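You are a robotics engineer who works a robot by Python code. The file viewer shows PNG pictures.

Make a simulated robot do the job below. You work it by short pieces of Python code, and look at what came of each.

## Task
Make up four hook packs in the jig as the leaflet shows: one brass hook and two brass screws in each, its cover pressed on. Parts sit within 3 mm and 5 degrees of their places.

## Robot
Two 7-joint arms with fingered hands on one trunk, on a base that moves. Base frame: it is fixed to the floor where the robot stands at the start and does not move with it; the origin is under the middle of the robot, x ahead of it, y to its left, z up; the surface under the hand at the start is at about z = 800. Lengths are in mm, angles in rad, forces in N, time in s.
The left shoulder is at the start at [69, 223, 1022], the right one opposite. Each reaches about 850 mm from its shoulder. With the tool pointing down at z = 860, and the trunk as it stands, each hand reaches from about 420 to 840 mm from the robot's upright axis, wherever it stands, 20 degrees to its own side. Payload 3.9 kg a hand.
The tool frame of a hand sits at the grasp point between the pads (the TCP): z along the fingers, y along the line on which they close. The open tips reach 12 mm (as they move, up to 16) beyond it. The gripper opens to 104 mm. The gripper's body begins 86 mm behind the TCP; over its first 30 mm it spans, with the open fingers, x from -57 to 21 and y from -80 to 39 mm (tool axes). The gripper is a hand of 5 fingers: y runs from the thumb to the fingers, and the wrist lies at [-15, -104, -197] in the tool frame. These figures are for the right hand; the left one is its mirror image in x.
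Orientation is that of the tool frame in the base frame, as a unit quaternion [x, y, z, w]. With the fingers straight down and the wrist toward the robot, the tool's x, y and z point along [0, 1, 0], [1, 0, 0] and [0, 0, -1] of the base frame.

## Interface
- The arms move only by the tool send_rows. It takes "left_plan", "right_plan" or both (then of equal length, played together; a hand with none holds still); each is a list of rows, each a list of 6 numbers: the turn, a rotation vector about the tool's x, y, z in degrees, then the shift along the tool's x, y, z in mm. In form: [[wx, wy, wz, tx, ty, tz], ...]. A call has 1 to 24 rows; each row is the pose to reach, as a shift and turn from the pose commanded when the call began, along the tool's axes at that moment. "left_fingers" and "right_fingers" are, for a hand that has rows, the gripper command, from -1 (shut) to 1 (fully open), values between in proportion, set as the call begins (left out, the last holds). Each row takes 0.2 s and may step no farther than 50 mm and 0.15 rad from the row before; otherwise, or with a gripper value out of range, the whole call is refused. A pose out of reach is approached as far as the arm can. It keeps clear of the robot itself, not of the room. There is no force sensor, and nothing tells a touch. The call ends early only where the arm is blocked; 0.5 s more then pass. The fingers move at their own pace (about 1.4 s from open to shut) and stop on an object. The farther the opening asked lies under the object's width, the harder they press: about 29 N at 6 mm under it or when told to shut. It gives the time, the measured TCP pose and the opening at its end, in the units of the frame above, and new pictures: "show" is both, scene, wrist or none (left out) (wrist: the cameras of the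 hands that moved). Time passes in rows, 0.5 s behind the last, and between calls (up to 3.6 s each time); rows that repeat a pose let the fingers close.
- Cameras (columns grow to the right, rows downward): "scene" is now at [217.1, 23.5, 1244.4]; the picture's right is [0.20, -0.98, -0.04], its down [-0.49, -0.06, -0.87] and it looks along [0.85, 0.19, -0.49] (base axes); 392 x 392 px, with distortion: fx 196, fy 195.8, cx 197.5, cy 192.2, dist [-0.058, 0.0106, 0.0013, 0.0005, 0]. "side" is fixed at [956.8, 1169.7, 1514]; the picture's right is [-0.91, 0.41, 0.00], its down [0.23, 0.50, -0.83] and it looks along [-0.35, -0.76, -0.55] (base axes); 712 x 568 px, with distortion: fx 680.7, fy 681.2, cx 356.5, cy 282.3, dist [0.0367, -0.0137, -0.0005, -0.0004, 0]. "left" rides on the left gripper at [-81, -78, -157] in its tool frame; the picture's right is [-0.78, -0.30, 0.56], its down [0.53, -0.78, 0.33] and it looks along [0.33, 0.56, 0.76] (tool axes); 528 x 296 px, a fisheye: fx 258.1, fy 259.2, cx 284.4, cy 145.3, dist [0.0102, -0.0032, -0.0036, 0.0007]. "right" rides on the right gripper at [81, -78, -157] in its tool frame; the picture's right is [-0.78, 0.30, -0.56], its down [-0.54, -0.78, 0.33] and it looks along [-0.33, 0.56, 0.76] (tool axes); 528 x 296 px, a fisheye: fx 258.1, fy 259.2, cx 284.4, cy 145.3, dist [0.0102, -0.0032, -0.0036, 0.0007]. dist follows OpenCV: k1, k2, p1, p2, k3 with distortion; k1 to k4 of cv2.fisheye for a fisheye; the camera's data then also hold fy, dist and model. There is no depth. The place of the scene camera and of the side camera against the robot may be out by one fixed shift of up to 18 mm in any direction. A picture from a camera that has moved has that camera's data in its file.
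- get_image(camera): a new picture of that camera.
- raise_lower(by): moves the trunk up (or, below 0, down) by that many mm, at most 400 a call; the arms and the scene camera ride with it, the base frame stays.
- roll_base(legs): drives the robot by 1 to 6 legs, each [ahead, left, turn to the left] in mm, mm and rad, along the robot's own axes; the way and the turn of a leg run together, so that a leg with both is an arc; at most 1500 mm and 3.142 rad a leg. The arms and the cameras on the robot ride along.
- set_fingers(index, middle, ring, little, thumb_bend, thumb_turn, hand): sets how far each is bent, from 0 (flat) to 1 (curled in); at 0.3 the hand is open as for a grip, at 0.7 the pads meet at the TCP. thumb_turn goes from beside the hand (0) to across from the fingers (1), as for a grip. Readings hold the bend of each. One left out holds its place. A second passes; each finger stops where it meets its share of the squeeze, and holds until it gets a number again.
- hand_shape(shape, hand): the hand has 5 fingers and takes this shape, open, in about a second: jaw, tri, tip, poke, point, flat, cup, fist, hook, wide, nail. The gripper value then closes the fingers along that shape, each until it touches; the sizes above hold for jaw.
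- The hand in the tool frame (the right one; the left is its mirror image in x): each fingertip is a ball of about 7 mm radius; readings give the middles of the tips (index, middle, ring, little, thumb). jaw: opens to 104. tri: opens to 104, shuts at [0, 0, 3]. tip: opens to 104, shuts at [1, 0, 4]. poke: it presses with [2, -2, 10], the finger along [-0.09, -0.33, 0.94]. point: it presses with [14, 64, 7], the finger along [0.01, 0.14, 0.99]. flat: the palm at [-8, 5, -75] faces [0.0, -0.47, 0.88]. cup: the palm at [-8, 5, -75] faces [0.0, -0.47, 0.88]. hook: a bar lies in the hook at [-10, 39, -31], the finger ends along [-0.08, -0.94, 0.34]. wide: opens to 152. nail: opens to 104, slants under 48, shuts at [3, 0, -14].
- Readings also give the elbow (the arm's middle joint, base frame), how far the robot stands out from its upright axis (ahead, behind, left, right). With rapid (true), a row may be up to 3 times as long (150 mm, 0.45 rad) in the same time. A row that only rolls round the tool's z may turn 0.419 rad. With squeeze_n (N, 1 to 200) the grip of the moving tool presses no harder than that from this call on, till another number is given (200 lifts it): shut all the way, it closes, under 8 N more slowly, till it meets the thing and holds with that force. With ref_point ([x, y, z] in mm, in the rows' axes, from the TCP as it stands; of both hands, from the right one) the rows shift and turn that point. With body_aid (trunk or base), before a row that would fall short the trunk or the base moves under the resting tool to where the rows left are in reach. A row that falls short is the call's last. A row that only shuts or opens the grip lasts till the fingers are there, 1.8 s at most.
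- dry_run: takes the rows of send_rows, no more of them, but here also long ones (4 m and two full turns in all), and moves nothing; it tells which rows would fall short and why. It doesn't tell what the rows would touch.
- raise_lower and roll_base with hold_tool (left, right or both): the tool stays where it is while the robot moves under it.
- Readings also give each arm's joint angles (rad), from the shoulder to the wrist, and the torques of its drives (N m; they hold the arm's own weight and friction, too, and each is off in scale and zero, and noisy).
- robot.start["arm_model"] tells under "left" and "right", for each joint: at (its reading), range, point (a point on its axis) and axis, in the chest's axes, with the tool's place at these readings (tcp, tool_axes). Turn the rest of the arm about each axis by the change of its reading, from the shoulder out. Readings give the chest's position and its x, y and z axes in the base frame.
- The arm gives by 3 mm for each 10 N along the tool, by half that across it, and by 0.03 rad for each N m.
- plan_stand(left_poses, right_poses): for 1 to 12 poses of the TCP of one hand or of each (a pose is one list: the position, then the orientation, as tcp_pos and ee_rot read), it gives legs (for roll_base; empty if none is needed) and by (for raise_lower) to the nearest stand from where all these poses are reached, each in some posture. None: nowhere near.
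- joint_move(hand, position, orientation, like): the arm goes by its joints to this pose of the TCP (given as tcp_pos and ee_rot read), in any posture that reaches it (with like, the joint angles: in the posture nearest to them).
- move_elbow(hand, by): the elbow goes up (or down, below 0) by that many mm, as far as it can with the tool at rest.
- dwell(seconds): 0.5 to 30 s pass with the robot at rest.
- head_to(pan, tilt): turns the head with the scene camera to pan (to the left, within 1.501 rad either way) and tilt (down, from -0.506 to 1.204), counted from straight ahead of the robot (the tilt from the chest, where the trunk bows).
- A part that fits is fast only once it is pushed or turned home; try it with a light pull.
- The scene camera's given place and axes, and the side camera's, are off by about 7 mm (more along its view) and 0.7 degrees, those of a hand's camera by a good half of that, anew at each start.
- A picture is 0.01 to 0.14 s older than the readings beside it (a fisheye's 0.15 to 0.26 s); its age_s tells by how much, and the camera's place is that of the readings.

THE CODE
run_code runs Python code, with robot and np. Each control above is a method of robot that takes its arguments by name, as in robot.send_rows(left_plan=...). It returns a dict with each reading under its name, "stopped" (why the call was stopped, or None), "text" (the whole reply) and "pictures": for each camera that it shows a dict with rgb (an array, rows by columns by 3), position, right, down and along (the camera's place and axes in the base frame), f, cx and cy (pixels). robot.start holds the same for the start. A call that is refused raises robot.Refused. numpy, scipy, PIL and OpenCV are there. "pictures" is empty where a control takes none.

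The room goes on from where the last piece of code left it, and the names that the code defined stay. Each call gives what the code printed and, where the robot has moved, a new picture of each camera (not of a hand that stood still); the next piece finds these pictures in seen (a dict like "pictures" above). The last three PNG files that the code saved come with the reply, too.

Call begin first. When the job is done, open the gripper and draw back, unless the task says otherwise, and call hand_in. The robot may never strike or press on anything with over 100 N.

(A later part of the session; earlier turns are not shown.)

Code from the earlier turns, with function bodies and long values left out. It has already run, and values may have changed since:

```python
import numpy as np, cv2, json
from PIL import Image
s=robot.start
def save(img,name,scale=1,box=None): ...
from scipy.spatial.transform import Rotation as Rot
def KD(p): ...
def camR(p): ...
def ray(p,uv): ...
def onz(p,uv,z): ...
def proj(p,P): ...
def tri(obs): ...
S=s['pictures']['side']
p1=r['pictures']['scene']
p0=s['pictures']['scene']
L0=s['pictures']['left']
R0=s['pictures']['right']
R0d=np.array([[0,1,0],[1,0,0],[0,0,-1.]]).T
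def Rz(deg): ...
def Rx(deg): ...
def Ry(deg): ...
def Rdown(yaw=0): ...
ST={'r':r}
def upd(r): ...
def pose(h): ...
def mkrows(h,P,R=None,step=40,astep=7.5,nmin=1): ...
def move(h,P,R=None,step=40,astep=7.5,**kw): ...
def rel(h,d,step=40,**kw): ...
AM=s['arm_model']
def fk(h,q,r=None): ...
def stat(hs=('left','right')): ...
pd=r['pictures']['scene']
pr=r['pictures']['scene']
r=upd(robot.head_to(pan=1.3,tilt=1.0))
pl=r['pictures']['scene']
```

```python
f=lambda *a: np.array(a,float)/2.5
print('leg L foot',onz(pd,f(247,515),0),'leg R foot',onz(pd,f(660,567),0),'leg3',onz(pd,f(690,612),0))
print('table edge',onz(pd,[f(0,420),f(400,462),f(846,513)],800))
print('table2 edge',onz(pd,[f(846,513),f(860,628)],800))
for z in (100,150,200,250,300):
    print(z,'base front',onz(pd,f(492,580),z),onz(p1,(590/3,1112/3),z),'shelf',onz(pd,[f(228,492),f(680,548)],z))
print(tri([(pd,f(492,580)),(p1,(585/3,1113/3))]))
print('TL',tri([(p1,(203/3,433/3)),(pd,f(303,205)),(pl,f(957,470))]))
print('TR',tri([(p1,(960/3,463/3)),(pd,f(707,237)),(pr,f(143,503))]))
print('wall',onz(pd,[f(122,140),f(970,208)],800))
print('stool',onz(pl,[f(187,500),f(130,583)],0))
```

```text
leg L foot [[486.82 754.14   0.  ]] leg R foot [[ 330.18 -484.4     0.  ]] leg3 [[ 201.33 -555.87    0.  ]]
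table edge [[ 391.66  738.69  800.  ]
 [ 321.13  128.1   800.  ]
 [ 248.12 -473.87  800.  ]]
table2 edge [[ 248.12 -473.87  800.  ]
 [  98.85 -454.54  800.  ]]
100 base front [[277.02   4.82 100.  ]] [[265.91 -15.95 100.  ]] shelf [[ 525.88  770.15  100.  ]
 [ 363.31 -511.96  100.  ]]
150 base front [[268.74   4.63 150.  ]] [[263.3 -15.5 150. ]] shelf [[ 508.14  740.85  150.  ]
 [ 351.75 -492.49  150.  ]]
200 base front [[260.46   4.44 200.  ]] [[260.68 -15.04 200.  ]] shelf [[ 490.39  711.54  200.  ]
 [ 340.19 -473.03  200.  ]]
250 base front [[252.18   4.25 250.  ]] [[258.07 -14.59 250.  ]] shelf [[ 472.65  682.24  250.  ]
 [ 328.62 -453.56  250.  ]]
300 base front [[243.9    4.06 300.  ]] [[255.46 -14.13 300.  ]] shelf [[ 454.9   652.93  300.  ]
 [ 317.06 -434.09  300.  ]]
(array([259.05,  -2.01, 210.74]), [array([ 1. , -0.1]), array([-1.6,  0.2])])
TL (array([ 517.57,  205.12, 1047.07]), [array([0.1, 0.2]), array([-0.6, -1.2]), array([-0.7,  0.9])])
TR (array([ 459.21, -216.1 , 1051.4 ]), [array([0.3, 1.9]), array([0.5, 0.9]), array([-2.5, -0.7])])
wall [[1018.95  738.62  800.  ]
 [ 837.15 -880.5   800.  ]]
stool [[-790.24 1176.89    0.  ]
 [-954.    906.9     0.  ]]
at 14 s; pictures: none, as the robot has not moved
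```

```python
TA=-6.8  # table normal direction in degrees
U=Rz(TA)[:,0]; V=Rz(TA)[:,1]
def uv(P): P=np.array(P,float); return np.array([P[:2]@U[:2],P[:2]@V[:2]])
def xy(u,v,z=0): return u*U+v*V+np.array([0,0,z])
def drive(u,v,hd,turn_first=True):
    x,y,h=ST['r']['robot x, y, heading']; T=xy(u,v); H=np.radians(TA+hd)
    d=T[:2]-np.array([x,y]); a=H if turn_first else h
    leg=[float(d[0]*np.cos(a)+d[1]*np.sin(a)),float(-d[0]*np.sin(a)+d[1]*np.cos(a)),0]
    tl=[[0,0,float(H-h)]] if abs(H-h)>0.01 else []
    ll=[leg] if np.hypot(*d)>4 else []
    legs=tl+ll if turn_first else ll+tl
    if legs: return upd(robot.roll_base(legs=legs))
LA=np.array([518,206,1049.]); LB=np.array([460,-218,1051.])
LA0=np.array([362,220,800.]); LB0=np.array([310,-200,800.])
_g=np.array([(LA*a+LB*(1-a))*b+(LA0*a+LB0*(1-a))*(1-b) for a in np.linspace(0,1,44) for b in np.linspace(0,1,25)])
def segd(P,a,b):
    t=np.clip((P-a)@(b-a)/((b-a)@(b-a)),0,1); return np.linalg.norm(P-a-np.outer(t,b-a),axis=1).min()
def clear(h,q=None,r=None):
    r=r or ST['r']; pts,_=fk(h,q if q is not None else r[h+'_joint angles'],r)
    return np.round([segd(_g,pts[1],pts[3]),segd(_g,pts[3],pts[5]),segd(_g,pts[5],pts[7])])
r=drive(85,100,30); stat(); print(clear('right'),clear('left'))
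r=upd(robot.head_to(pan=-0.6,tilt=1.0)); pd=r['pictures']['scene']; save(pd['rgb'],'a.png',2.5)
```

```text
left [ 500.6  559.5 1247.8] ypr [23.    0.16  0.03] w 103.7 elb [214.1, 558.0, 1206.0] q [1.337, 0.534, -0.454, 1.529, 0.747, -1.948, 0.393]
right [ 715.    66.4 1314.1] ypr [23.  0.  0.] w 103.6 elb [491.8, -204.0, 1336.2] q [1.873, 0.731, -1.185, 1.353, -1.855, 1.653, -2.581]
base [93.7, 91.8, 0.405] chest [68.1, 82.5, 1254.0] pitch 0.3 trunk [-368.0, 23.0] t 17.5
[269. 288. 341.] [484. 484. 406.]
at 20 s; pictures: scene, right, left, side, a.png
```

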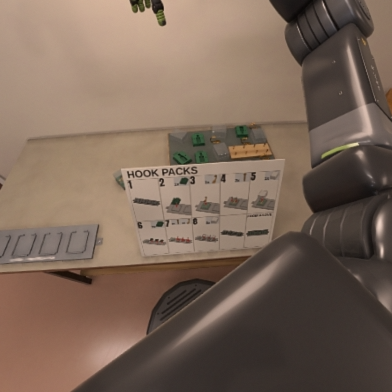

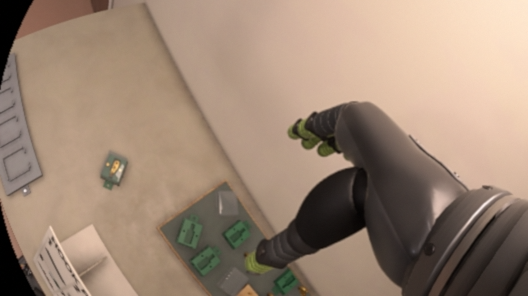

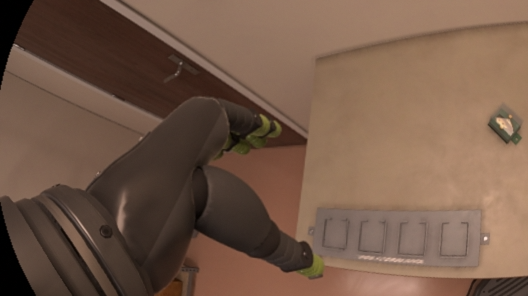

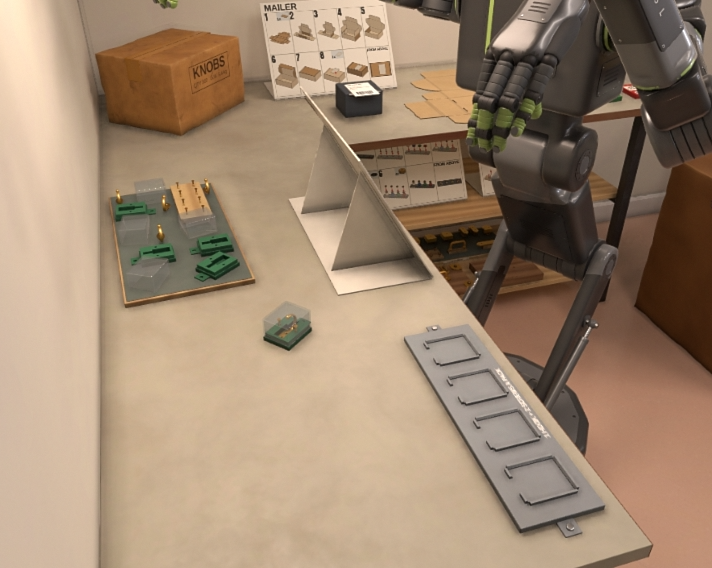

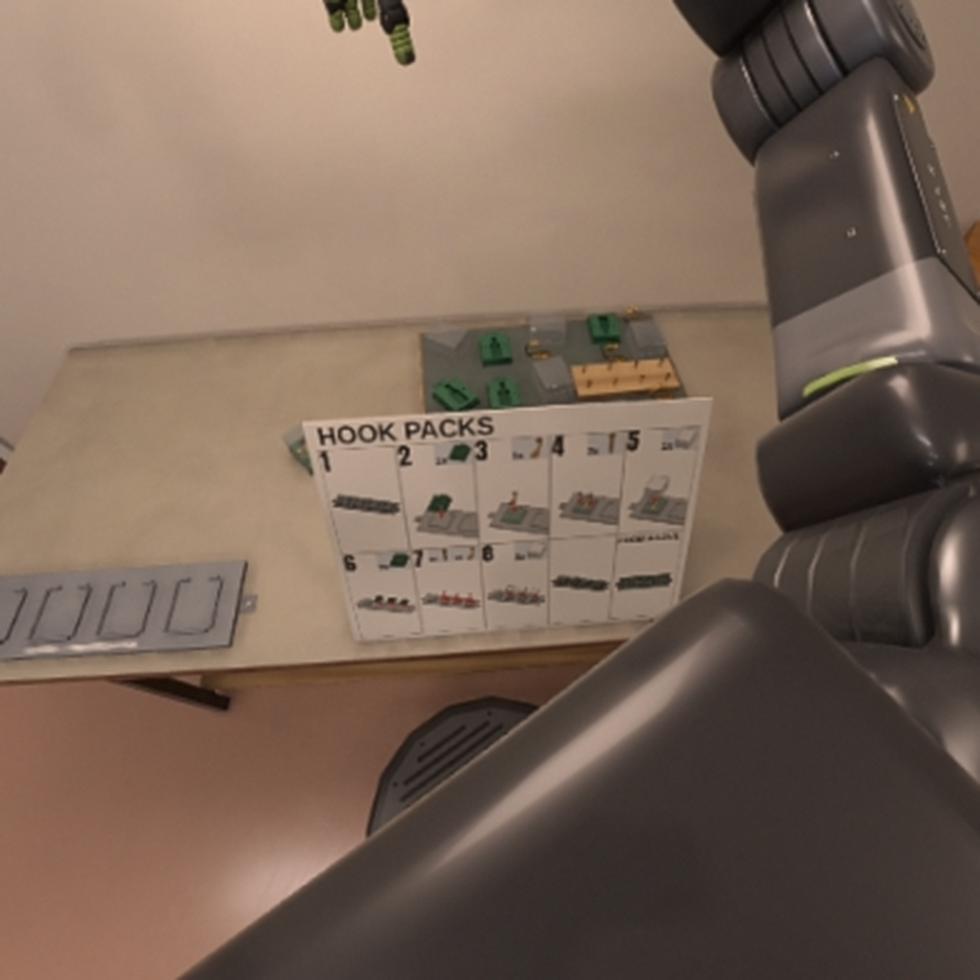

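```python
PICS=[]
def snap(cam):
    r=upd(robot.get_image(camera=cam)); p=dict(r['pictures'][cam]); p['cam']=cam
    for h in ('left','right'):
        p[h]=pose(h) if h!='right' else None
    return p
def snap(cam):
    r=upd(robot.get_image(camera=cam)); p=dict(r['pictures'][cam]); p['cam']=cam
    p['tool']={h:pose(h) for h in ('left','right')}; p['tips']={h:np.array(ST['r'][h+'_fingertips']) for h in ('left','right')}
    p['id']=len(PICS); PICS.append(p); return p
r=move('right',[720,-100,1150],Rdown(TA)); stat(['right']); print(clear('right'))
r=move('right',[720,-100,1030],Rdown(TA)); stat(['right']); print(clear('right'))
rr=robot.get_image(camera='right'); print(rr.keys()); print(rr['text'])
p=snap('right'); save(p['rgb'],'a.png',2.5)
```

```text
right [ 720.6 -100.6 1152. ] ypr [-6.89 -0.1  -0.24] w 103.6 elb [431.6, -328.9, 1260.3] q [1.578, 1.201, -1.274, 1.761, -2.079, 1.538, -2.129]
base [93.6, 91.7, 0.405] chest [67.7, 81.9, 1254.4] pitch 0.2 trunk [-368.0, 23.0] t 22.2
[232. 236. 259.]
right [ 717.7  -98.6 1028.2] ypr [-6.73  0.01  0.16] w 103.6 elb [420.9, -340.6, 1230.2] q [1.337, 1.241, -1.363, 1.81, -2.234, 1.281, -1.972]
base [93.6, 91.7, 0.405] chest [68.0, 81.7, 1254.4] pitch 0.3 trunk [-368.0, 23.0] t 23.4
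[215. 184. 201.]
dict_keys(['stopped', 'text', 'taken', 'pictures'])
taken
at 23 s; pictures: scene, right, side, a.png
```

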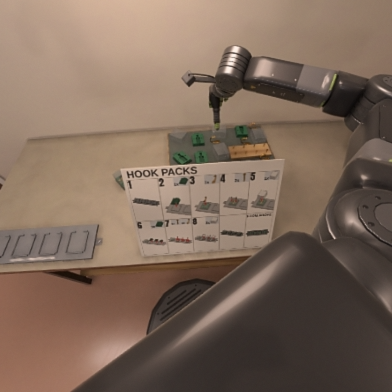

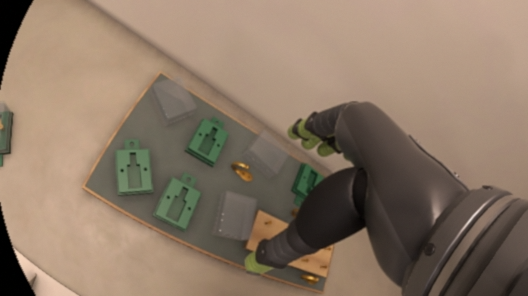

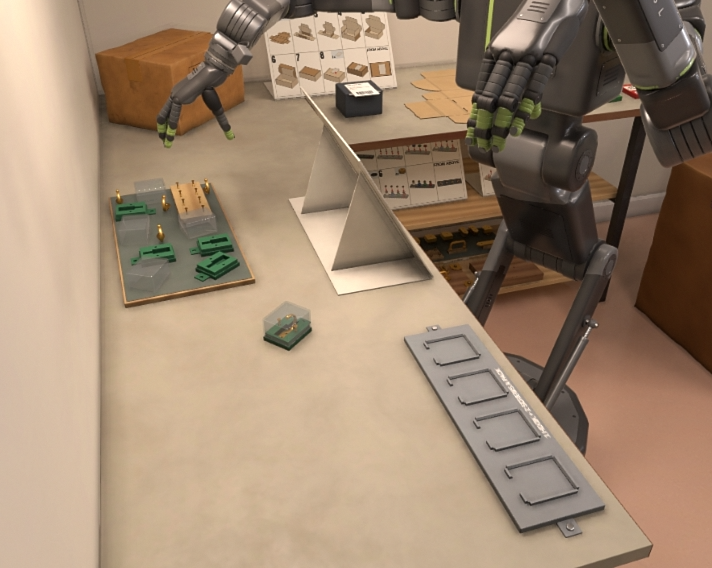

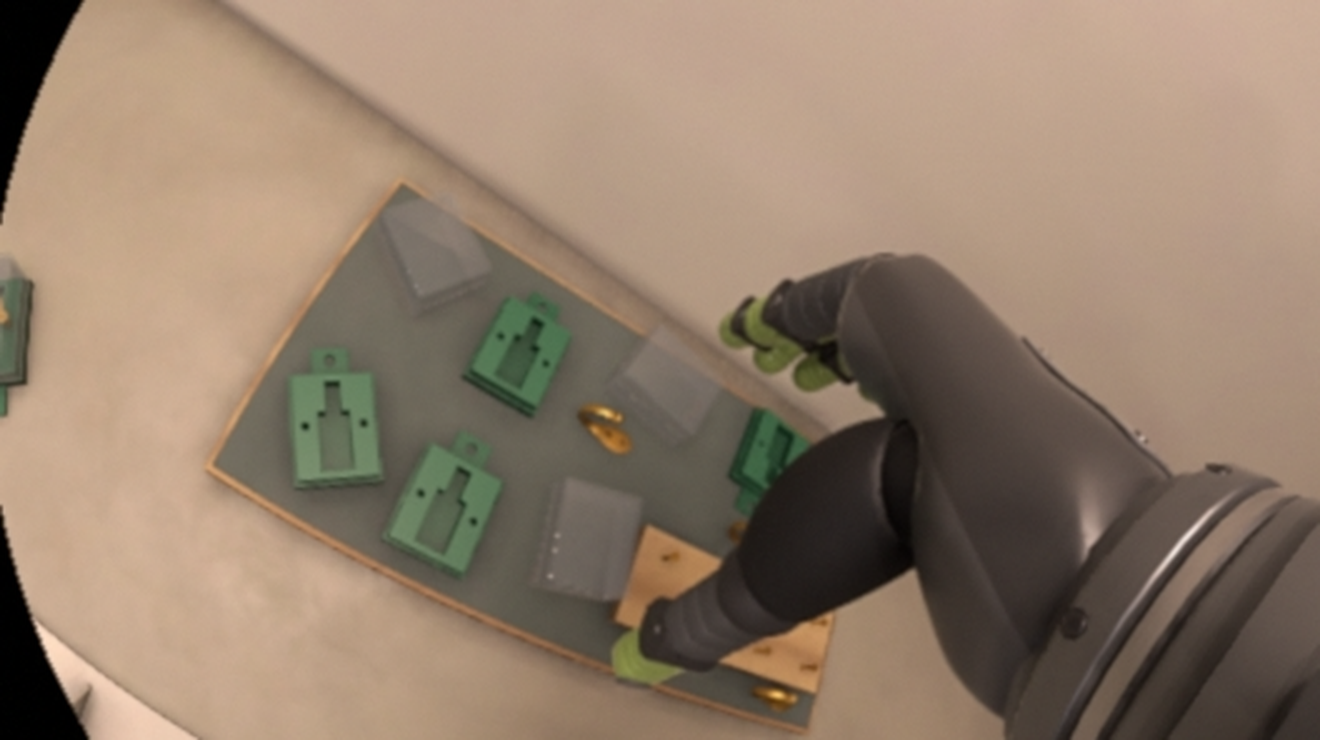

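```python
MOUNT={}
acc={'left':[],'right':[]}
for h in ('left','right'):
    p=s['pictures'][h]; P=np.array(s[h+'_tcp_pos']); R=Rot.from_quat(s[h+'_ee_rot']).as_matrix()
    acc[h].append((R.T@(p['position']-P),R.T@camR(p)))
def addmount(r,h):
    p=r['pictures'][h]; P=np.array(r[h+'_tcp_pos']); R=Rot.from_quat(r[h+'_ee_rot']).as_matrix()
    acc[h].append((R.T@(p['position']-P),R.T@camR(p)))
views=[([740,0,930],0),([760,-120,920],-20),([740,-250,920],-7),([760,-330,920],-7),([760,-200,930],25),([740,-60,910],35),([770,0,930],-40)]
ids=[]
for P,yaw in views:
    r=move('right',P,Rdown(yaw),show='wrist'); addmount(r,'right')
    p=snap('right'); ids.append(p['id']); print(p['id'],pose('right')[0],clear('right'),r['right_joint angles'],np.round(p['position']-r['pictures']['right']['position'],2))
    if clear('right').min()<85: print('close');break
for a in acc['right']: print(a[0],Rot.from_matrix(a[1]).as_rotvec(degrees=True))
def mosaic(ims,name,cols=2,scale=1):
    h=max(i.shape[0] for i in ims); w=max(i.shape[1] for i in ims); n=len(ims); rows=(n+cols-1)//cols
    M=np.zeros((rows*h,cols*w,3),np.uint8)
    for k,i in enumerate(ims): M[k//cols*h:k//cols*h+i.shape[0],k%cols*w:k%cols*w+i.shape[1]]=i
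    save(M,name,scale)
mosaic([PICS[i]['rgb'] for i in ids],'a.png',2,1.3)
```

```text
1 [741.3   0.3 932.6] [144. 132. 167.] [1.255, 0.941, -1.491, 1.587, -2.379, 1.127, -1.89] [0. 0. 0.]
2 [ 760.2 -119.6  918.4] [166. 130. 189.] [1.196, 1.091, -1.464, 1.524, -2.395, 1.148, -1.726] [0. 0. 0.]
3 [ 738.  -250.7  922.2] [240. 153. 187.] [1.129, 1.412, -1.47, 1.532, -2.187, 0.773, -2.175] [0. 0. 0.]
4 [ 762.4 -329.7  920.4] [241. 189. 235.] [1.107, 1.417, -1.454, 1.264, -1.894, 0.635, -2.562] [0. 0. 0.]
5 [ 760.  -216.7  927.2] [242. 180. 222.] [1.492, 1.323, -1.923, 1.347, -1.578, 0.503, -3.018] [0. 0. 0.]
6 [737.5 -59.4 908.8] [209. 157. 194.] [1.517, 1.105, -1.981, 1.48, -1.784, 0.485, -2.801] [0. 0. 0.]
7 [770.7   0.4 930.9] [178. 167. 196.] [1.443, 0.668, -1.796, 1.26, -2.229, 1.389, -1.271] [0. 0. 0.]
[  80.6   -77.45 -158.08] [-38.65  38.53 143.64]
[  81.6   -77.69 -157.66] [-38.68  38.46 143.67]
[  80.57  -77.74 -157.44] [-38.64  38.42 143.6 ]
[  83.89  -76.43 -157.35] [-38.67  38.37 143.63]
[  81.29  -79.07 -156.02] [-38.64  38.38 143.6 ]
[  82.62  -77.63 -157.58] [-38.67  38.27 143.63]
[  82.    -79.61 -157.51] [-38.67  38.61 143.64]
[  81.11  -77.33 -158.12] [-38.58  38.43 143.56]
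at 36 s; pictures: scene, right, side, a.png
```

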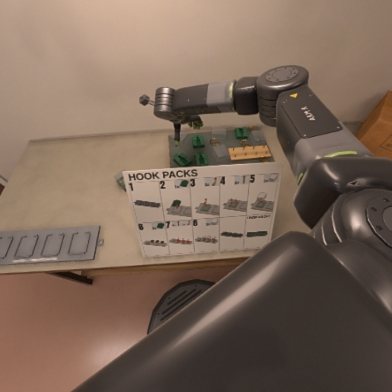

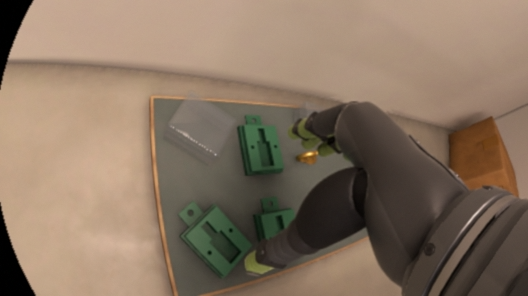

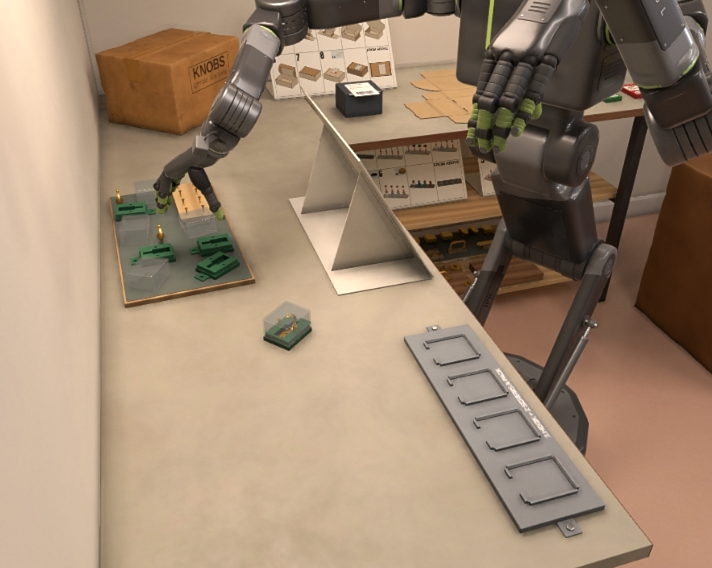

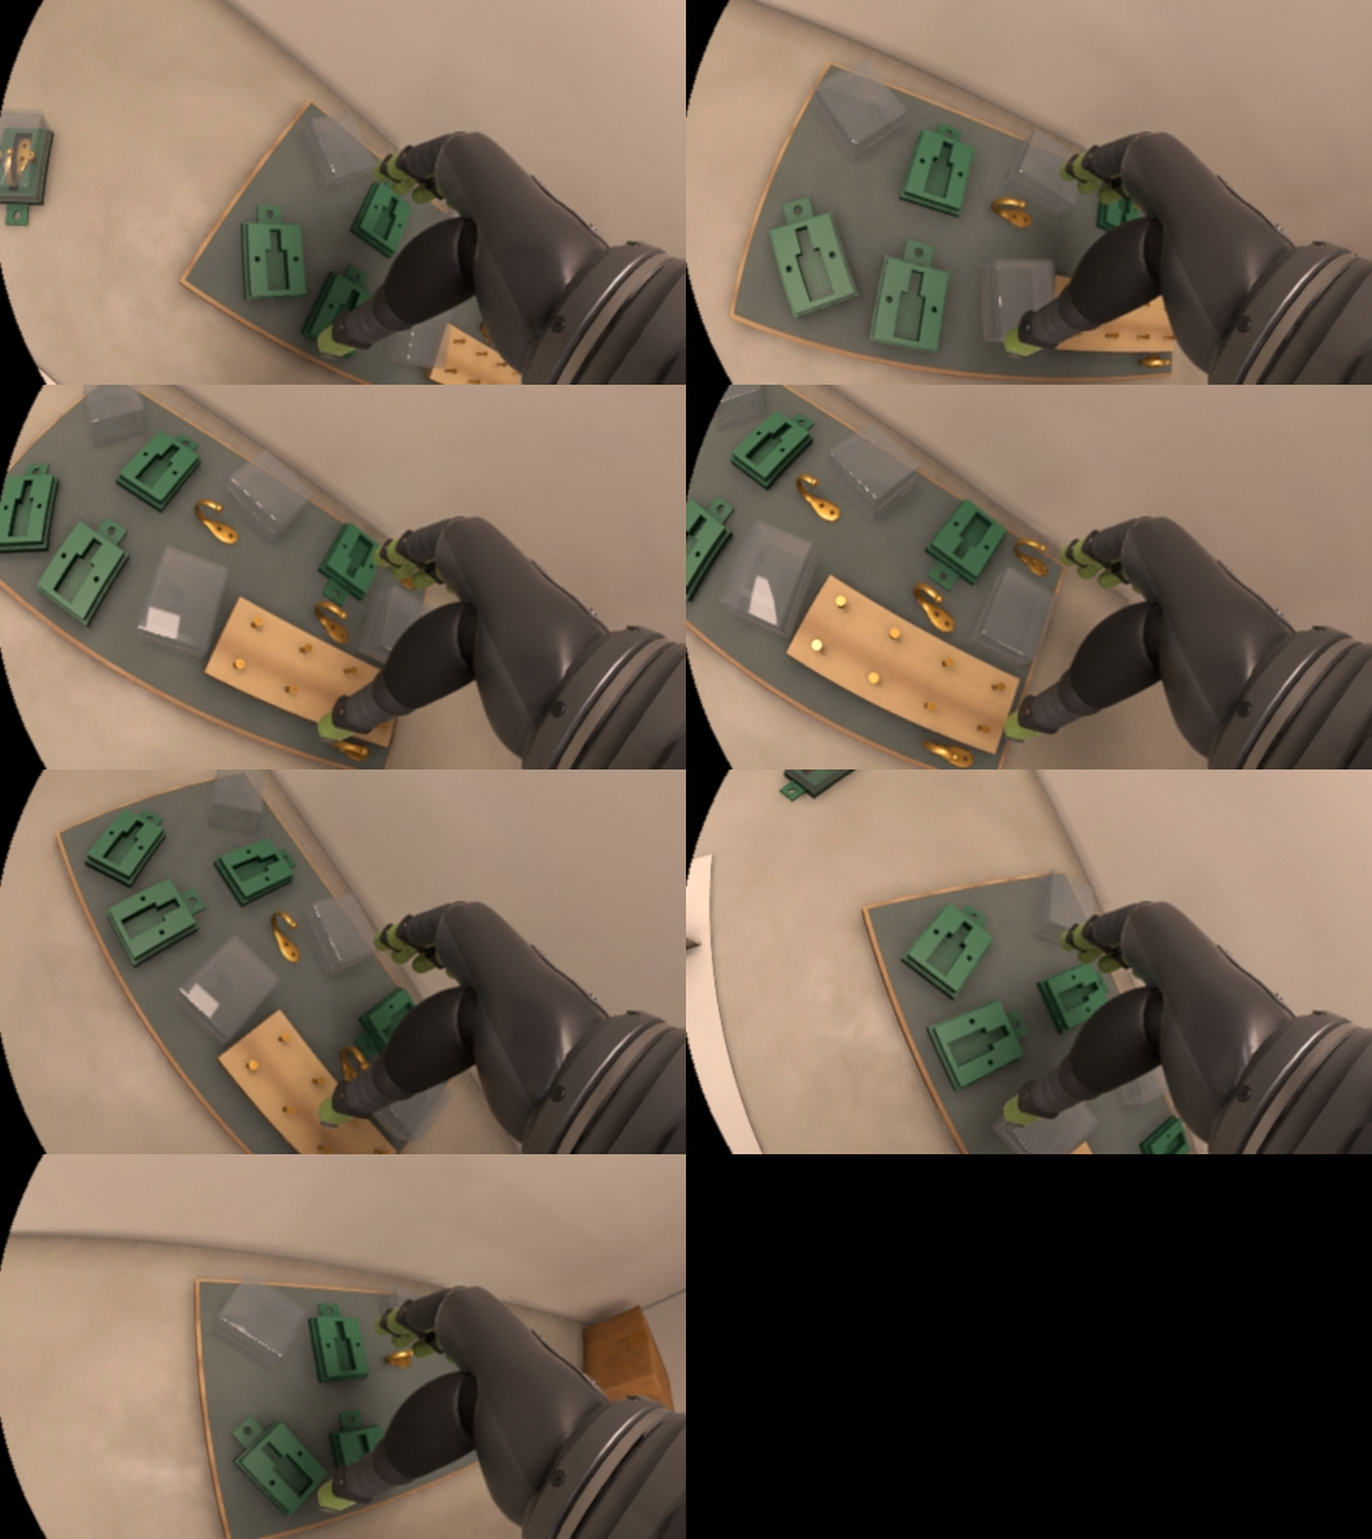

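```python
from scipy.optimize import least_squares
from scipy import ndimage as ndi
def gray(p): return p['rgb'].astype(float)@[0.3,0.6,0.1]
def darkc(p,uv0,rad=4,it=3):
    g=p['rgb'][:,:,1].astype(float); u,v=uv0
    if not(8<u<g.shape[1]-8 and 8<v<g.shape[0]-8): return None
    yy,xx=np.mgrid[:g.shape[0],:g.shape[1]]
    gs=ndi.gaussian_filter(g,0.8)-ndi.gaussian_filter(g,2.5)
    m=(xx-u)**2+(yy-v)**2<=rad**2
    k=np.argmin(np.where(m,gs,1e9)); v,u=np.unravel_index(k,g.shape); depth=-gs[v,u]
    a=gs[v-1:v+2,u-1:u+2]
    du=0.5*(a[1,0]-a[1,2])/(a[1,0]-2*a[1,1]+a[1,2]); dv=0.5*(a[0,1]-a[2,1])/(a[0,1]-2*a[1,1]+a[2,1])
    return np.array([u+du,v+dv]),depth
pk=[(789,268),(834,257),(889,299),(931,306),(923,167),(957,178)]
uv2=[darkc(PICS[2],((a-686)/1.3,b/1.3))[0] for a,b in pk]
pk3=[(12,510),(46,509),(75,552),(97,578),(152,456),(174,472)]
uv3=[darkc(PICS[3],(a/1.3,b/1.3-296))[0] for a,b in pk3]
X0=[]
for a,b in zip(uv2,uv3):
    X,e=tri([(PICS[2],a),(PICS[3],b)]); X0.append(X); print(X,e)
obs=[]
for i in range(8):
    p=PICS[i]
    for j,X in enumerate(X0):
        q=proj(p,X)[0]; d=darkc(p,q,4)
        if d is None: continue
        col=p['rgb'][int(d[0][1])-3:int(d[0][1])+4,int(d[0][0])-3:int(d[0][0])+4].reshape(-1,3).mean(0)
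        ok=col[1]>col[0]*1.15 and d[1]>6
        print(i,j,q,d[0]-q,round(d[1],1),ok)
        if ok: obs.append((i,j,d[0]))
```

```text
[738.14  36.63 807.24] [array([ 1.1, -2.1]), array([-1.5,  1.4])]
[755.34   4.32 811.5 ] [array([ 0.9, -1.7]), array([-1.2,  1.2])]
[732.88 -45.33 812.99] [array([ 1.8, -3.7]), array([-2.8,  2.7])]
[725.39 -76.38 828.17] [array([ 0.1, -0.2]), array([-0.1,  0.1])]
[832.75 -58.97 826.38] [array([ 5.6, -7.6]), array([-6.8,  5.7])]
[836.79 -84.91 827.99] [array([ 0.1, -0.2]), array([-0.2,  0.2])]
0 0 [122.02 168.78] [-0.35  1.28] 45.0 True
0 1 [146.47 167.38] [-1.49  1.43] 40.0 True
0 2 [171.46 195.6 ] [-3.54  1.29] 37.7 True
0 3 [191.56 207.53] [-2.65  0.61] 33.9 True
0 4 [205.27 138.71] [ 1.24 -3.65] 22.7 True
0 5 [220.96 143.61] [-3.08  1.36] 22.9 True
1 0 [194.4  199.01] [ 3.13 -0.18] 47.5 True
1 1 [225.8  199.21] [ 1.49 -0.41] 34.8 True
1 2 [254.74 234.84] [-0.46  0.32] 19.7 True
1 3 [280.28 250.39] [ 3.92 -0.35] 2.3 False
1 4 [293.94 168.49] [-2.18  0.07] 3.6 False
1 5 [309.83 175.2 ] [-2.54 -2.15] 20.9 True
2 0 [ 79.74 204.05] [-1.11  2.13] 59.7 True
2 1 [112.73 193.47] [-0.9   1.75] 52.6 True
2 2 [157.91 225.76] [-1.83  3.67] 38.2 True
2 3 [190.8  237.49] [-0.08  0.18] 44.2 True
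2 4 [187.3  131.31] [-0.08  3.86] 9.1 True
2 5 [210.85 133.46] [-0.14  0.24] 39.0 True
3 0 [ 9.4 99.4] [0.42 3.55] 32.1 True
3 1 [34.86 96.93] [ 1.23 -1.22] 19.1 True
3 2 [ 56.02 134.13] [ 2.41 -2.11] 39.0 True
3 3 [ 73.54 149.23] [ 0.13 -0.15] 63.7 True
3 4 [113.6   60.88] [ 1.71 -0.49] 27.3 True
3 5 [133.9  67.5] [ 0.18 -0.2 ] 43.1 True
4 4 [53.37 42.24] [3.57 3.75] 23.3 True
4 5 [70.54 47.64] [3.26 2.26] 35.0 True
5 0 [86.88 55.71] [-0.7   3.54] 29.0 True
5 1 [109.72  65.79] [0.17 2.01] 17.5 True
5 2 [113.8  105.33] [ 3.97 -1.  ] 33.5 True
5 3 [123.3  124.85] [0.78 0.01] 55.6 True
5 4 [189.66  70.12] [-2.86  1.89] 27.8 True
5 5 [204.75  83.71] [ 0.41 -0.06] 30.8 True
6 0 [192.28 129.7 ] [  0.02 -19.87] 27.2 False
6 1 [218.88 149.13] [-1.04 -6.82] 30.2 True
6 2 [223.49 198.07] [-0.02  2.63] 16.9 True
6 3 [237.89 226.55] [-5.01 -1.72] 26.9 True
6 4 [299.43 169.24] [ 2.78 -3.59] 23.6 True
6 5 [312.02 186.05] [-3.16 -1.52] 23.6 True
7 0 [200.89 247.98] [-6.6   3.04] 1.9 False
7 1 [224.45 226.06] [-2.54 -2.1 ] 0.0 False
7 2 [266.7 233.7] [-3.92 -3.12] 8.4 True
7 3 [295.31 231.63] [4.11 2.06] 2.4 False
7 4 [259.97 151.09] [0.25 0.94] 4.7 False
7 5 [276.58 145.73] [-1.44  0.26] 26.2 True
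at 36 s; pictures: none, as the robot has not moved
```

```python
from PIL import ImageDraw
def ortho(p,c,half,z,res=0.5,yaw=0,grid=None,gain=1.0):
    # up = +x (rotated by yaw), left = +y
    hx,hy=(half,half) if np.isscalar(half) else half
    a=np.arange(hx,-hx,-res); b=np.arange(hy,-hy,-res)
    A,B=np.meshgrid(a,b,indexing='ij'); R=Rz(yaw)
    P=np.c_[A.ravel(),B.ravel(),np.zeros(A.size)]@R.T+np.array([c[0],c[1],z])
    q=proj(p,P).astype(np.float32).reshape(A.shape+(2,))
    im=cv2.remap(p['rgb'],q[...,0],q[...,1],cv2.INTER_CUBIC)
    if gain!=1: im=np.clip(im*gain,0,255).astype(np.uint8)
    if grid:
        I=Image.fromarray(im); d=ImageDraw.Draw(I,'RGBA')
        c0=(R.T@np.array([c[0],c[1],0]))
        for g in np.arange(np.ceil((c0[0]-hx)/grid)*grid,c0[0]+hx,grid):
            y=(c0[0]+hx-g)/res; d.line([(0,y),(im.shape[1],y)],fill=(0,255,255,50)); d.text((1,y-10),'%d'%g,fill=(255,255,0,255))
        for g in np.arange(np.ceil((c0[1]-hy)/grid)*grid,c0[1]+hy,grid):
            x=(c0[1]+hy-g)/res; d.line([(x,0),(x,im.shape[0])],fill=(0,255,255,50)); d.text((x+1,0),'%d'%g,fill=(255,255,0,255))
        im=np.array(I)
    return im
mosaic([ortho(PICS[i],(790,-20),110,826,0.4,grid=20) for i in (2,3,5,6)],'a.png',2,1)
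```

```text
at 36 s; pictures: a.png
```

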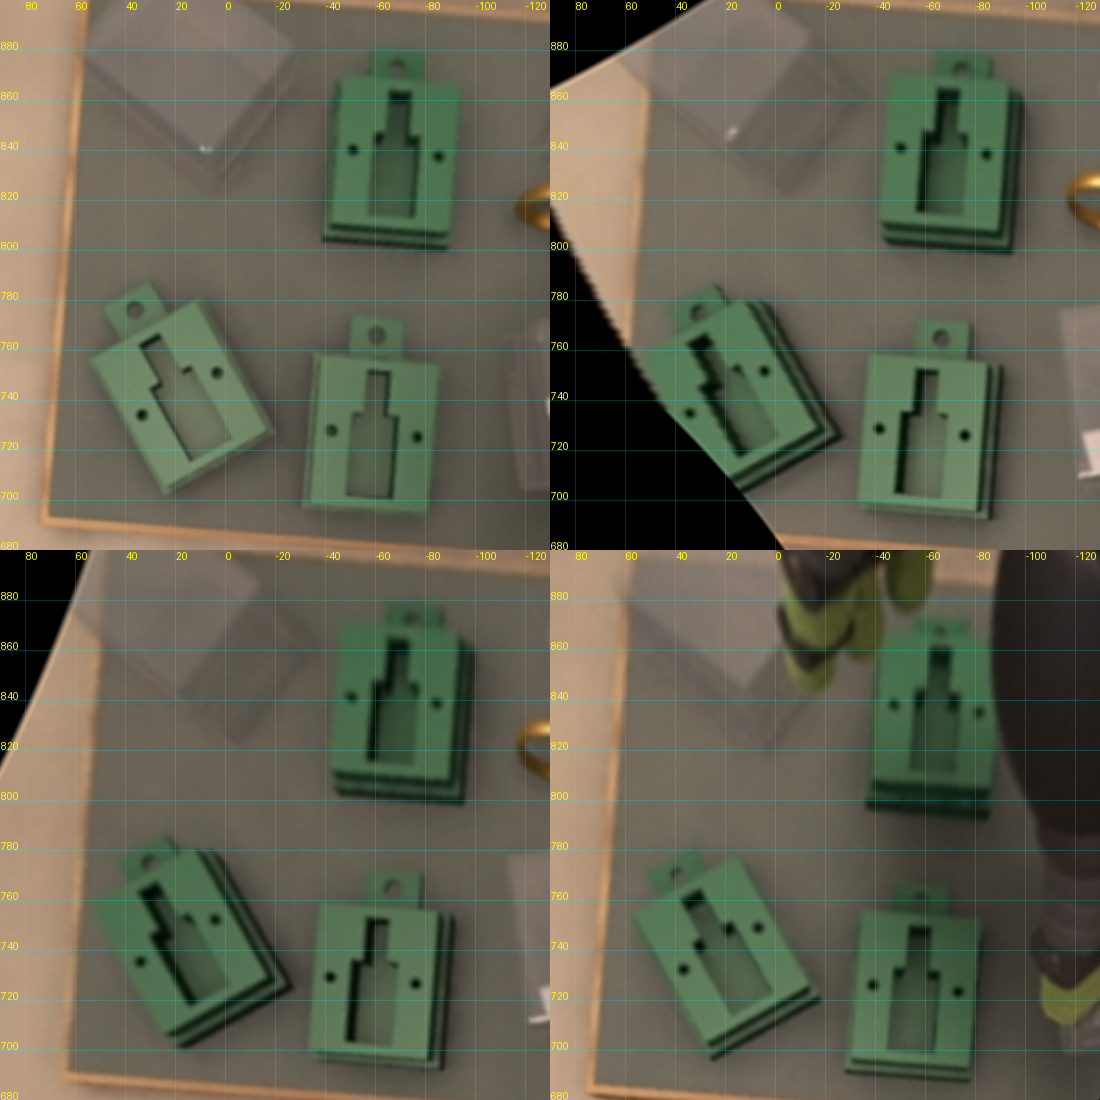

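```python
X0=np.array([(734,35,826),(751,5,826),(728,-41.5,826),(725.5,-76,826),(840,-50,826),(838,-85,826)],float)
def hole(p,X,rad=5.0,sig=1.3):
    # dark round spot on plane z=X[2]; returns pixel, depth
    res=0.25; H=12
    im=ortho(p,X,H,X[2],res).astype(float); g=im[:,:,1]
    gs=ndi.gaussian_filter(g,sig/res)-ndi.gaussian_filter(g,2.2*sig/res)
    yy,xx=np.mgrid[:g.shape[0],:g.shape[1]]; c=H/res
    m=(xx-c)**2+(yy-c)**2<=(rad/res)**2
    v,u=np.unravel_index(np.argmin(np.where(m,gs,1e9)),g.shape)
    w=np.clip(-gs-0.5*(-gs[v,u]),0,None)*((xx-u)**2+(yy-v)**2<(3/res)**2)
    if w.sum()<=0: return None,None,0,False
    v2,u2=(w*yy).sum()/w.sum(),(w*xx).sum()/w.sum()
    P=np.array([X[0]+H-v2*res,X[1]+H-u2*res,X[2]])
    ring=((xx-u)**2+(yy-v)**2<(5/res)**2); col=im[ring].mean(0)
    return proj(p,P)[0],P,-gs[v,u],col[1]>1.15*col[0]
obs=[]
for i in range(8):
    p=PICS[i]
    for j,X in enumerate(X0):
        q=proj(p,X)[0]
        if not(12<q[0]<515 and 8<q[1]<288): continue
        q,P,d,ok=hole(p,X)
        if ok and d>5: obs.append((i,j,q)); print(i,j,(P-X)[:2],round(d,1),end=' | ')
    print()
def adj(p,m):
    q=dict(p); Rc=camR(p); Rn=Rc@Rot.from_rotvec(np.radians(m[3:6])).as_matrix()
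    q['position']=p['position']+Rc@m[:3]; q['right'],q['down'],q['along']=Rn.T; return q
def BA(obs,X0,noise=None,m0=np.zeros(6)):
    vs=sorted({o[0] for o in obs}); n=len(X0)
    def f(x):
        m=x[:6]; X=x[6:6+3*n].reshape(n,3); e=[]
        d=x[6+3*n:].reshape(-1,6) if noise else np.zeros((len(vs),6))
        cams={v:adj(PICS[v],m+d[k]) for k,v in enumerate(vs)}
        for i,j,q in obs: e+=list((proj(cams[i],X[j])[0]-q)/0.2)
        e+=list(m/np.array([3,3,3,.3,.3,.3]))
        if noise: e+=list((d/np.array([noise[0]]*3+[noise[1]]*3)).ravel())
        return np.array(e)
    x0=np.r_[m0,np.ravel(X0),np.zeros(6*len(vs) if noise else 0)]
    so=least_squares(f,x0,loss='soft_l1',f_scale=2)
    cov=np.linalg.inv(so.jac.T@so.jac)
    return so.x[:6],so.x[6:6+3*n].reshape(n,3),so.fun[:2*len(obs)].reshape(-1,2)*0.2,np.sqrt(np.diag(cov))[:6],so.x[6+3*n:].reshape(-1,6)
m,X,e,sd,d=BA(obs,X0); print(m,sd);print(X);print(np.sqrt((e**2).mean()))
for o,ee in zip(obs,e): print(o[:2],ee,end=' ')
```

```text
0 0 [-2.02 -0.98] 35.8 | 0 1 [-2.49 -0.13] 31.3 | 0 2 [-1.73  1.42] 29.0 | 0 3 [-1.99  2.53] 26.7 | 0 4 [-4.14  1.8 ] 21.5 | 0 5 [-4.77  3.58] 17.2 | 
1 0 [1.17 1.66] 36.8 | 1 1 [0.9  1.96] 26.1 | 1 2 [1.11 2.47] 14.8 | 1 4 [1.28 2.7 ] 19.4 | 1 5 [0.73 3.82] 18.0 | 
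2 0 [ 0.21 -1.6 ] 45.9 | 2 1 [ 0.11 -1.49] 40.2 | 2 2 [ 0.04 -1.09] 31.2 | 2 3 [-0.19 -0.71] 32.8 | 2 4 [ 0.26 -1.09] 33.0 | 2 5 [-0.5  -0.25] 29.8 | 
3 1 [ 0.71 -0.6 ] 38.2 | 3 2 [ 0.66 -0.1 ] 44.8 | 3 3 [0.5  0.29] 46.9 | 3 4 [ 1.1  -0.13] 31.9 | 3 5 [0.43 0.65] 32.6 | 
4 4 [ 0.39 -5.31] 30.5 | 4 5 [-0.34 -4.23] 32.5 | 
5 0 [ 1.48 -1.05] 31.3 | 5 1 [ 1.24 -0.91] 31.8 | 5 2 [ 1.29 -0.43] 38.1 | 5 3 [ 1.2  -0.05] 39.1 | 5 4 [ 1.35 -0.38] 24.2 | 5 5 [0.74 0.56] 24.8 | 
6 0 [-1.63  1.73] 38.4 | 6 1 [-1.92  1.9 ] 35.4 | 6 2 [-1.86  2.56] 35.2 | 6 3 [-2.09  2.99] 27.1 | 6 4 [-1.78  2.52] 23.4 | 6 5 [-2.88  3.62] 19.5 | 
7 0 [-0.73 -0.68] 27.4 | 7 1 [-0.91 -0.5 ] 21.5 | 7 4 [-0.42  0.1 ] 22.0 | 7 5 [-0.82  1.01] 21.0 | 
[-6.61  6.8  -1.86  0.69  0.67 -0.11] [2.09 1.32 2.86 0.08 0.1  0.05]
[[730.36  36.   819.17]
 [747.36   5.97 819.69]
 [724.4  -40.57 819.65]
 [721.64 -74.91 819.74]
 [838.33 -48.91 820.4 ]
 [835.91 -83.62 820.27]]
0.7888756107633718
(0, 0) [-0.54 -0.8 ] (0, 1) [-0.05 -0.7 ] (0, 2) [0.43 0.09] (0, 3) [0.78 0.34] (0, 4) [ 1.32 -1.22] (0, 5) [ 1.76 -0.9 ] (1, 0) [-0.15  1.74] (1, 1) [-0.12  1.7 ] (1, 2) [-0.19  1.65] (1, 4) [-0.26  1.6 ] (1, 5) [-0.22  1.71] (2, 0) [-0.09 -0.28] (2, 1) [-0.14 -0.11] (2, 2) [-0.19 -0.21] (2, 3) [-0.38 -0.05] (2, 4) [ 0.02 -0.38] (2, 5) [-0.02 -0.35] (3, 1) [0.54 0.14] (3, 2) [0.79 0.25] (3, 3) [0.77 0.51] (3, 4) [1.19 0.39] (3, 5) [1.36 0.59] (4, 4) [-0.76 -2.34] (4, 5) [-0.56 -2.23] (5, 0) [-0.85  0.24] (5, 1) [-0.98  0.08] (5, 2) [-1.07 -0.13] (5, 3) [-1.43 -0.15] (5, 4) [-0.69  0.32] (5, 5) [-0.62  0.46] (6, 0) [0.49 0.12] (6, 1) [ 0.38 -0.18] (6, 2) [ 0.61 -0.52] (6, 3) [ 0.46 -0.73] (6, 4) [ 0.03 -0.07] (6, 5) [ 0.38 -0.18] (7, 0) [ 0.16 -0.2 ] (7, 1) [ 0.1  -0.03] (7, 4) [-0.09  0.08] (7, 5) [-0.26  0.33]
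at 36 s; pictures: none, as the robot has not moved
```

```python
m,X,e,sd,d=BA(obs,X0,noise=(1.0,0.08)); print(m,sd);print(X);print(np.sqrt((e**2).mean()))
for k in range(1,8):
    p=PICS[k]; P,R=p['tool']['right']
    print(k,'corr world',camR(p)@d[k,:3],d[k,3:],' tcp-derived minus given',P+R@np.array([81.3,-77.8,-157.4])-p['position'])
for k in range(3):
    r=upd(robot.dwell(seconds=0.5)); p=snap('right'); print(r['right_tcp_pos'],r['right_ee_rot'],r['right_joint angles'],p['position'])
for k in range(5):
    r=upd(robot.send_rows(right_plan=[[0,0,0,0,0,0]],show='wrist')); print(r['right_tcp_pos'],r['right_ee_rot'],r['right_joint angles'],r['pictures']['right']['position'])
```

```text
[-1.04  2.39 -1.72  0.1  -0.15 -0.07] [2.08 1.67 2.6  0.2  0.21 0.18]
[[731.47  36.06 823.08]
 [748.56   6.03 822.8 ]
 [725.56 -40.45 822.69]
 [722.95 -74.9  822.57]
 [838.94 -48.68 822.45]
 [836.49 -83.13 822.11]]
0.06851749146628998
1 corr world [-1.   -0.87 -0.32] [-0.06  0.01  0.02]  tcp-derived minus given [-0.11 -0.3  -0.26]
2 corr world [ 0.14  0.57 -0.98] [ 0.03 -0.02 -0.03]  tcp-derived minus given [ 0.2   0.71 -0.03]
3 corr world [-0.04 -0.84 -1.21] [-0.03  0.01 -0.02]  tcp-derived minus given [-1.68 -2.4   0.05]
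4 corr world [-0.44  1.37  0.84] [ 0.03 -0.05  0.  ]  tcp-derived minus given [ 1.27 -0.13  1.38]
5 corr world [-0.84  0.4  -0.37] [-0.02 -0.03  0.  ]  tcp-derived minus given [ 0.3  -1.3  -0.18]
6 corr world [ 1.06 -0.29 -0.18] [ 0.01  0.02 -0.02]  tcp-derived minus given [ 1.89  0.45 -0.12]
7 corr world [ 0.32 -0.23 -0.9 ] [-0.   -0.02 -0.  ]  tcp-derived minus given [-0.23  0.45 -0.72]
[770.6, -0.1, 930.6] [0.905, 0.425, 0.001, 0.0] [1.443, 0.67, -1.796, 1.262, -2.229, 1.389, -1.271] [ 763.2  111.6 1088.8]
[770.8, -0.1, 930.7] [0.906, 0.423, 0.001, 0.0] [1.443, 0.67, -1.796, 1.26, -2.229, 1.389, -1.271] [ 763.3  111.7 1088.8]
[770.8, 0.6, 931.2] [0.906, 0.424, 0.0, 0.0] [1.442, 0.668, -1.796, 1.26, -2.229, 1.389, -1.271] [ 763.3  112.9 1087.4]
[770.8, 0.7, 931.2] [0.906, 0.424, 0.0, 0.0] [1.442, 0.668, -1.796, 1.26, -2.229, 1.389, -1.271] [ 763.2  113.  1087.4]
[770.8, 0.8, 931.3] [0.906, 0.424, 0.0, 0.0] [1.442, 0.668, -1.796, 1.26, -2.229, 1.389, -1.271] [ 763.2  113.  1087.5]
[770.8, 0.8, 931.3] [0.906, 0.424, 0.0, 0.0] [1.442, 0.668, -1.796, 1.26, -2.229, 1.389, -1.271] [ 763.2  113.  1087.5]
[770.8, 0.8, 931.3] [0.906, 0.424, 0.0, 0.0] [1.442, 0.668, -1.796, 1.26, -2.229, 1.389, -1.271] [ 763.3  113.  1087.5]
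[770.8, 0.7, 931.3] [0.906, 0.424, 0.0, 0.0] [1.442, 0.668, -1.796, 1.26, -2.229, 1.389, -1.271] [ 763.3  113.  1087.5]
at 39 s; pictures: scene, side
```

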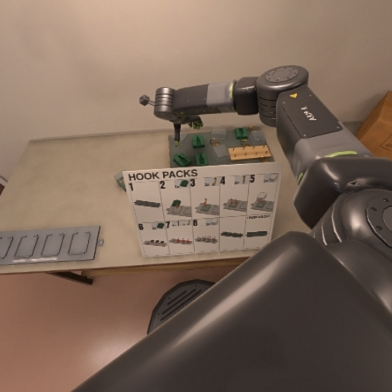

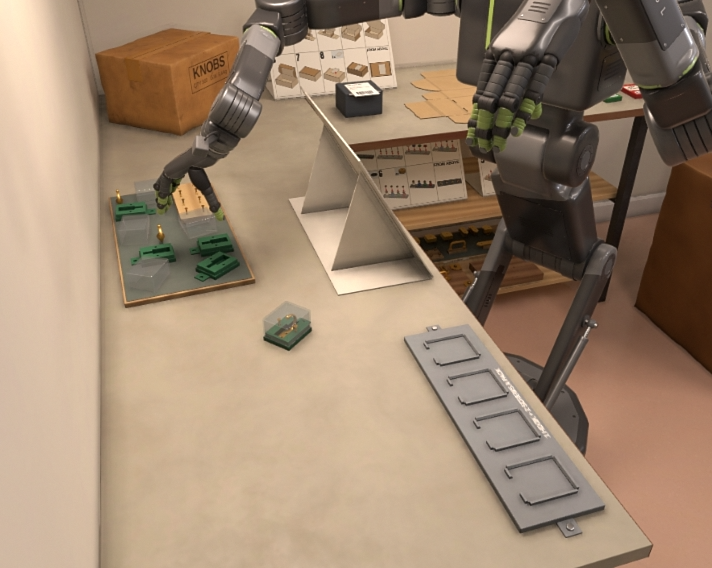

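```python
CMD={}; NS={}
def sync(h):
    CMD[h]=list(pose(h)); NS[h]=1
for h in ('left','right'): sync(h)
def blend(h):
    p,R=pose(h); P,Rc=CMD[h]
    w=Rot.from_matrix(R@Rc.T).as_rotvec()
    if np.linalg.norm(p-P)>6 or np.linalg.norm(w)>0.03:
        print('resync',h,p-P,np.degrees(w)); sync(h); return
    NS[h]=min(NS[h]+1,12); a=1/NS[h]
    CMD[h]=[P+a*(p-P),Rot.from_rotvec(a*w).as_matrix()@Rc]
def rowsfor(h,way,step=40,astep=7.5):
    P0,R0=CMD[h]; rows=[]; Pa,Ra=P0,R0
    for Pb,Rb in way:
        Pb=np.array(Pb,float); Rb=Ra if Rb is None else Rb
        w=Rot.from_matrix(Ra.T@Rb).as_rotvec()
        n=max(1,int(np.ceil(np.linalg.norm(Pb-Pa)/step-1e-6)),int(np.ceil(np.degrees(np.linalg.norm(w))/astep-1e-6)))
        for i in range(1,n+1): rows.append((Pa+(Pb-Pa)*i/n,Ra@Rot.from_rotvec(w*i/n).as_matrix()))
        Pa,Ra=Pb,Rb
    return rows
def torows(h,poses):
    P0,R0=CMD[h]
    return [list(map(float,np.r_[Rot.from_matrix(R0.T@R).as_rotvec(degrees=True),R0.T@(P-P0)])) for P,R in poses]
def path(h,way,step=40,astep=7.5,free=True,hold=0,grip=None,**kw):
    poses=rowsfor(h,way,step,astep); poses+= [poses[-1]]*hold
    if grip is not None: kw[h+'_fingers']=float(grip)
    while poses:
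        ch,poses=poses[:24],poses[24:]
        r=upd(robot.send_rows(**{h+'_plan':torows(h,ch)},**kw))
        CMD[h]=[ch[-1][0].copy(),ch[-1][1].copy()]
        if r['stopped']: sync(h); return r
        if np.linalg.norm(pose(h)[0]-CMD[h][0])>8:
            print('FELL SHORT',pose(h)[0]-CMD[h][0]); print(r['text'][:400]); sync(h); return r
    if free: blend(h)
    return r
def move(h,P,R=None,**kw): return path(h,[(P,R)],**kw)
def rel(h,d,**kw):
    kw.setdefault('free',False); return path(h,[(CMD[h][0]+np.array(d,float),None)],**kw)
def dry(h,P,R):
    P0,R0=CMD[h]; r=robot.dry_run(**{h+'_plan':torows(h,[(np.array(P,float),R)])}); return r['text']
print(dry('right',[740,-60,1000],Rdown(60)))
r=move('right',[700,-80,1120],Rdown(-7)); q=np.array(r['right_joint angles']); print(q,clear('right'))
like=q.copy(); like[4]+=np.pi; like[5]*=-1; like[6]+=np.pi
print(like)
r=upd(robot.joint_move(hand='right',position=[700,-80,1150],orientation=list(Rot.from_matrix(Rdown(-7)).as_quat()),like=list(like))); sync('right'); stat(['right']); print(r['text'][:300])
```

```text
right hand would fall short: row 1 (row 1: joint 7 at its end (1 is at the shoulder); short by 20.0 mm and 0.384 rad; another posture of the arm reaches the last pose; with body_aid the robot looks for a place from which the rows are in reach)
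right fingertips at the last pose, as now bent (base frame): [[763.0, -7.0, 996.0], [778.0, -15.0, 996.0], [793.0, -23.0, 1000.0], [805.0, -33.0, 1019.0], [710.0, -112.0, 997.0]]
[ 1.8   1.23 -1.67  1.88 -2.07  1.4  -1.94] [260. 252. 223.]
[ 1.8   1.23 -1.67  1.88  1.08 -1.4   1.2 ]
right [ 699.   -81.2 1150.1] ypr [-6.97  0.24 -0.1 ] w 103.7 elb [426.2, -334.6, 1299.3] q [1.847, 1.204, -1.639, 1.847, 1.126, -1.463, 1.159]
base [93.6, 91.7, 0.405] chest [68.7, 82.1, 1262.8] pitch 0.2 trunk [-377.0, 15.0] t 47.3
t: 47.3
left_tcp_pos: [500.1, 558.5, 1246.7]
left_ee_rot: [0.552, 0.834, 0.0, 0.001]
left_gripper_width: 103.7
left_shape: jaw
left_bend: [0.3, 0.3, 0.3, 0.3, 0.3, 0.97]
left_fingertips: [[-5.0, 57.3, 3.1], [11.2, 59.3, 3.2], [28.3, 59.9, -0.3], [42.5, 57.3, -18.8], [-0.2, -58.8, 2.3]]
left_joint an
at 47 s; pictures: scene, right, side
```

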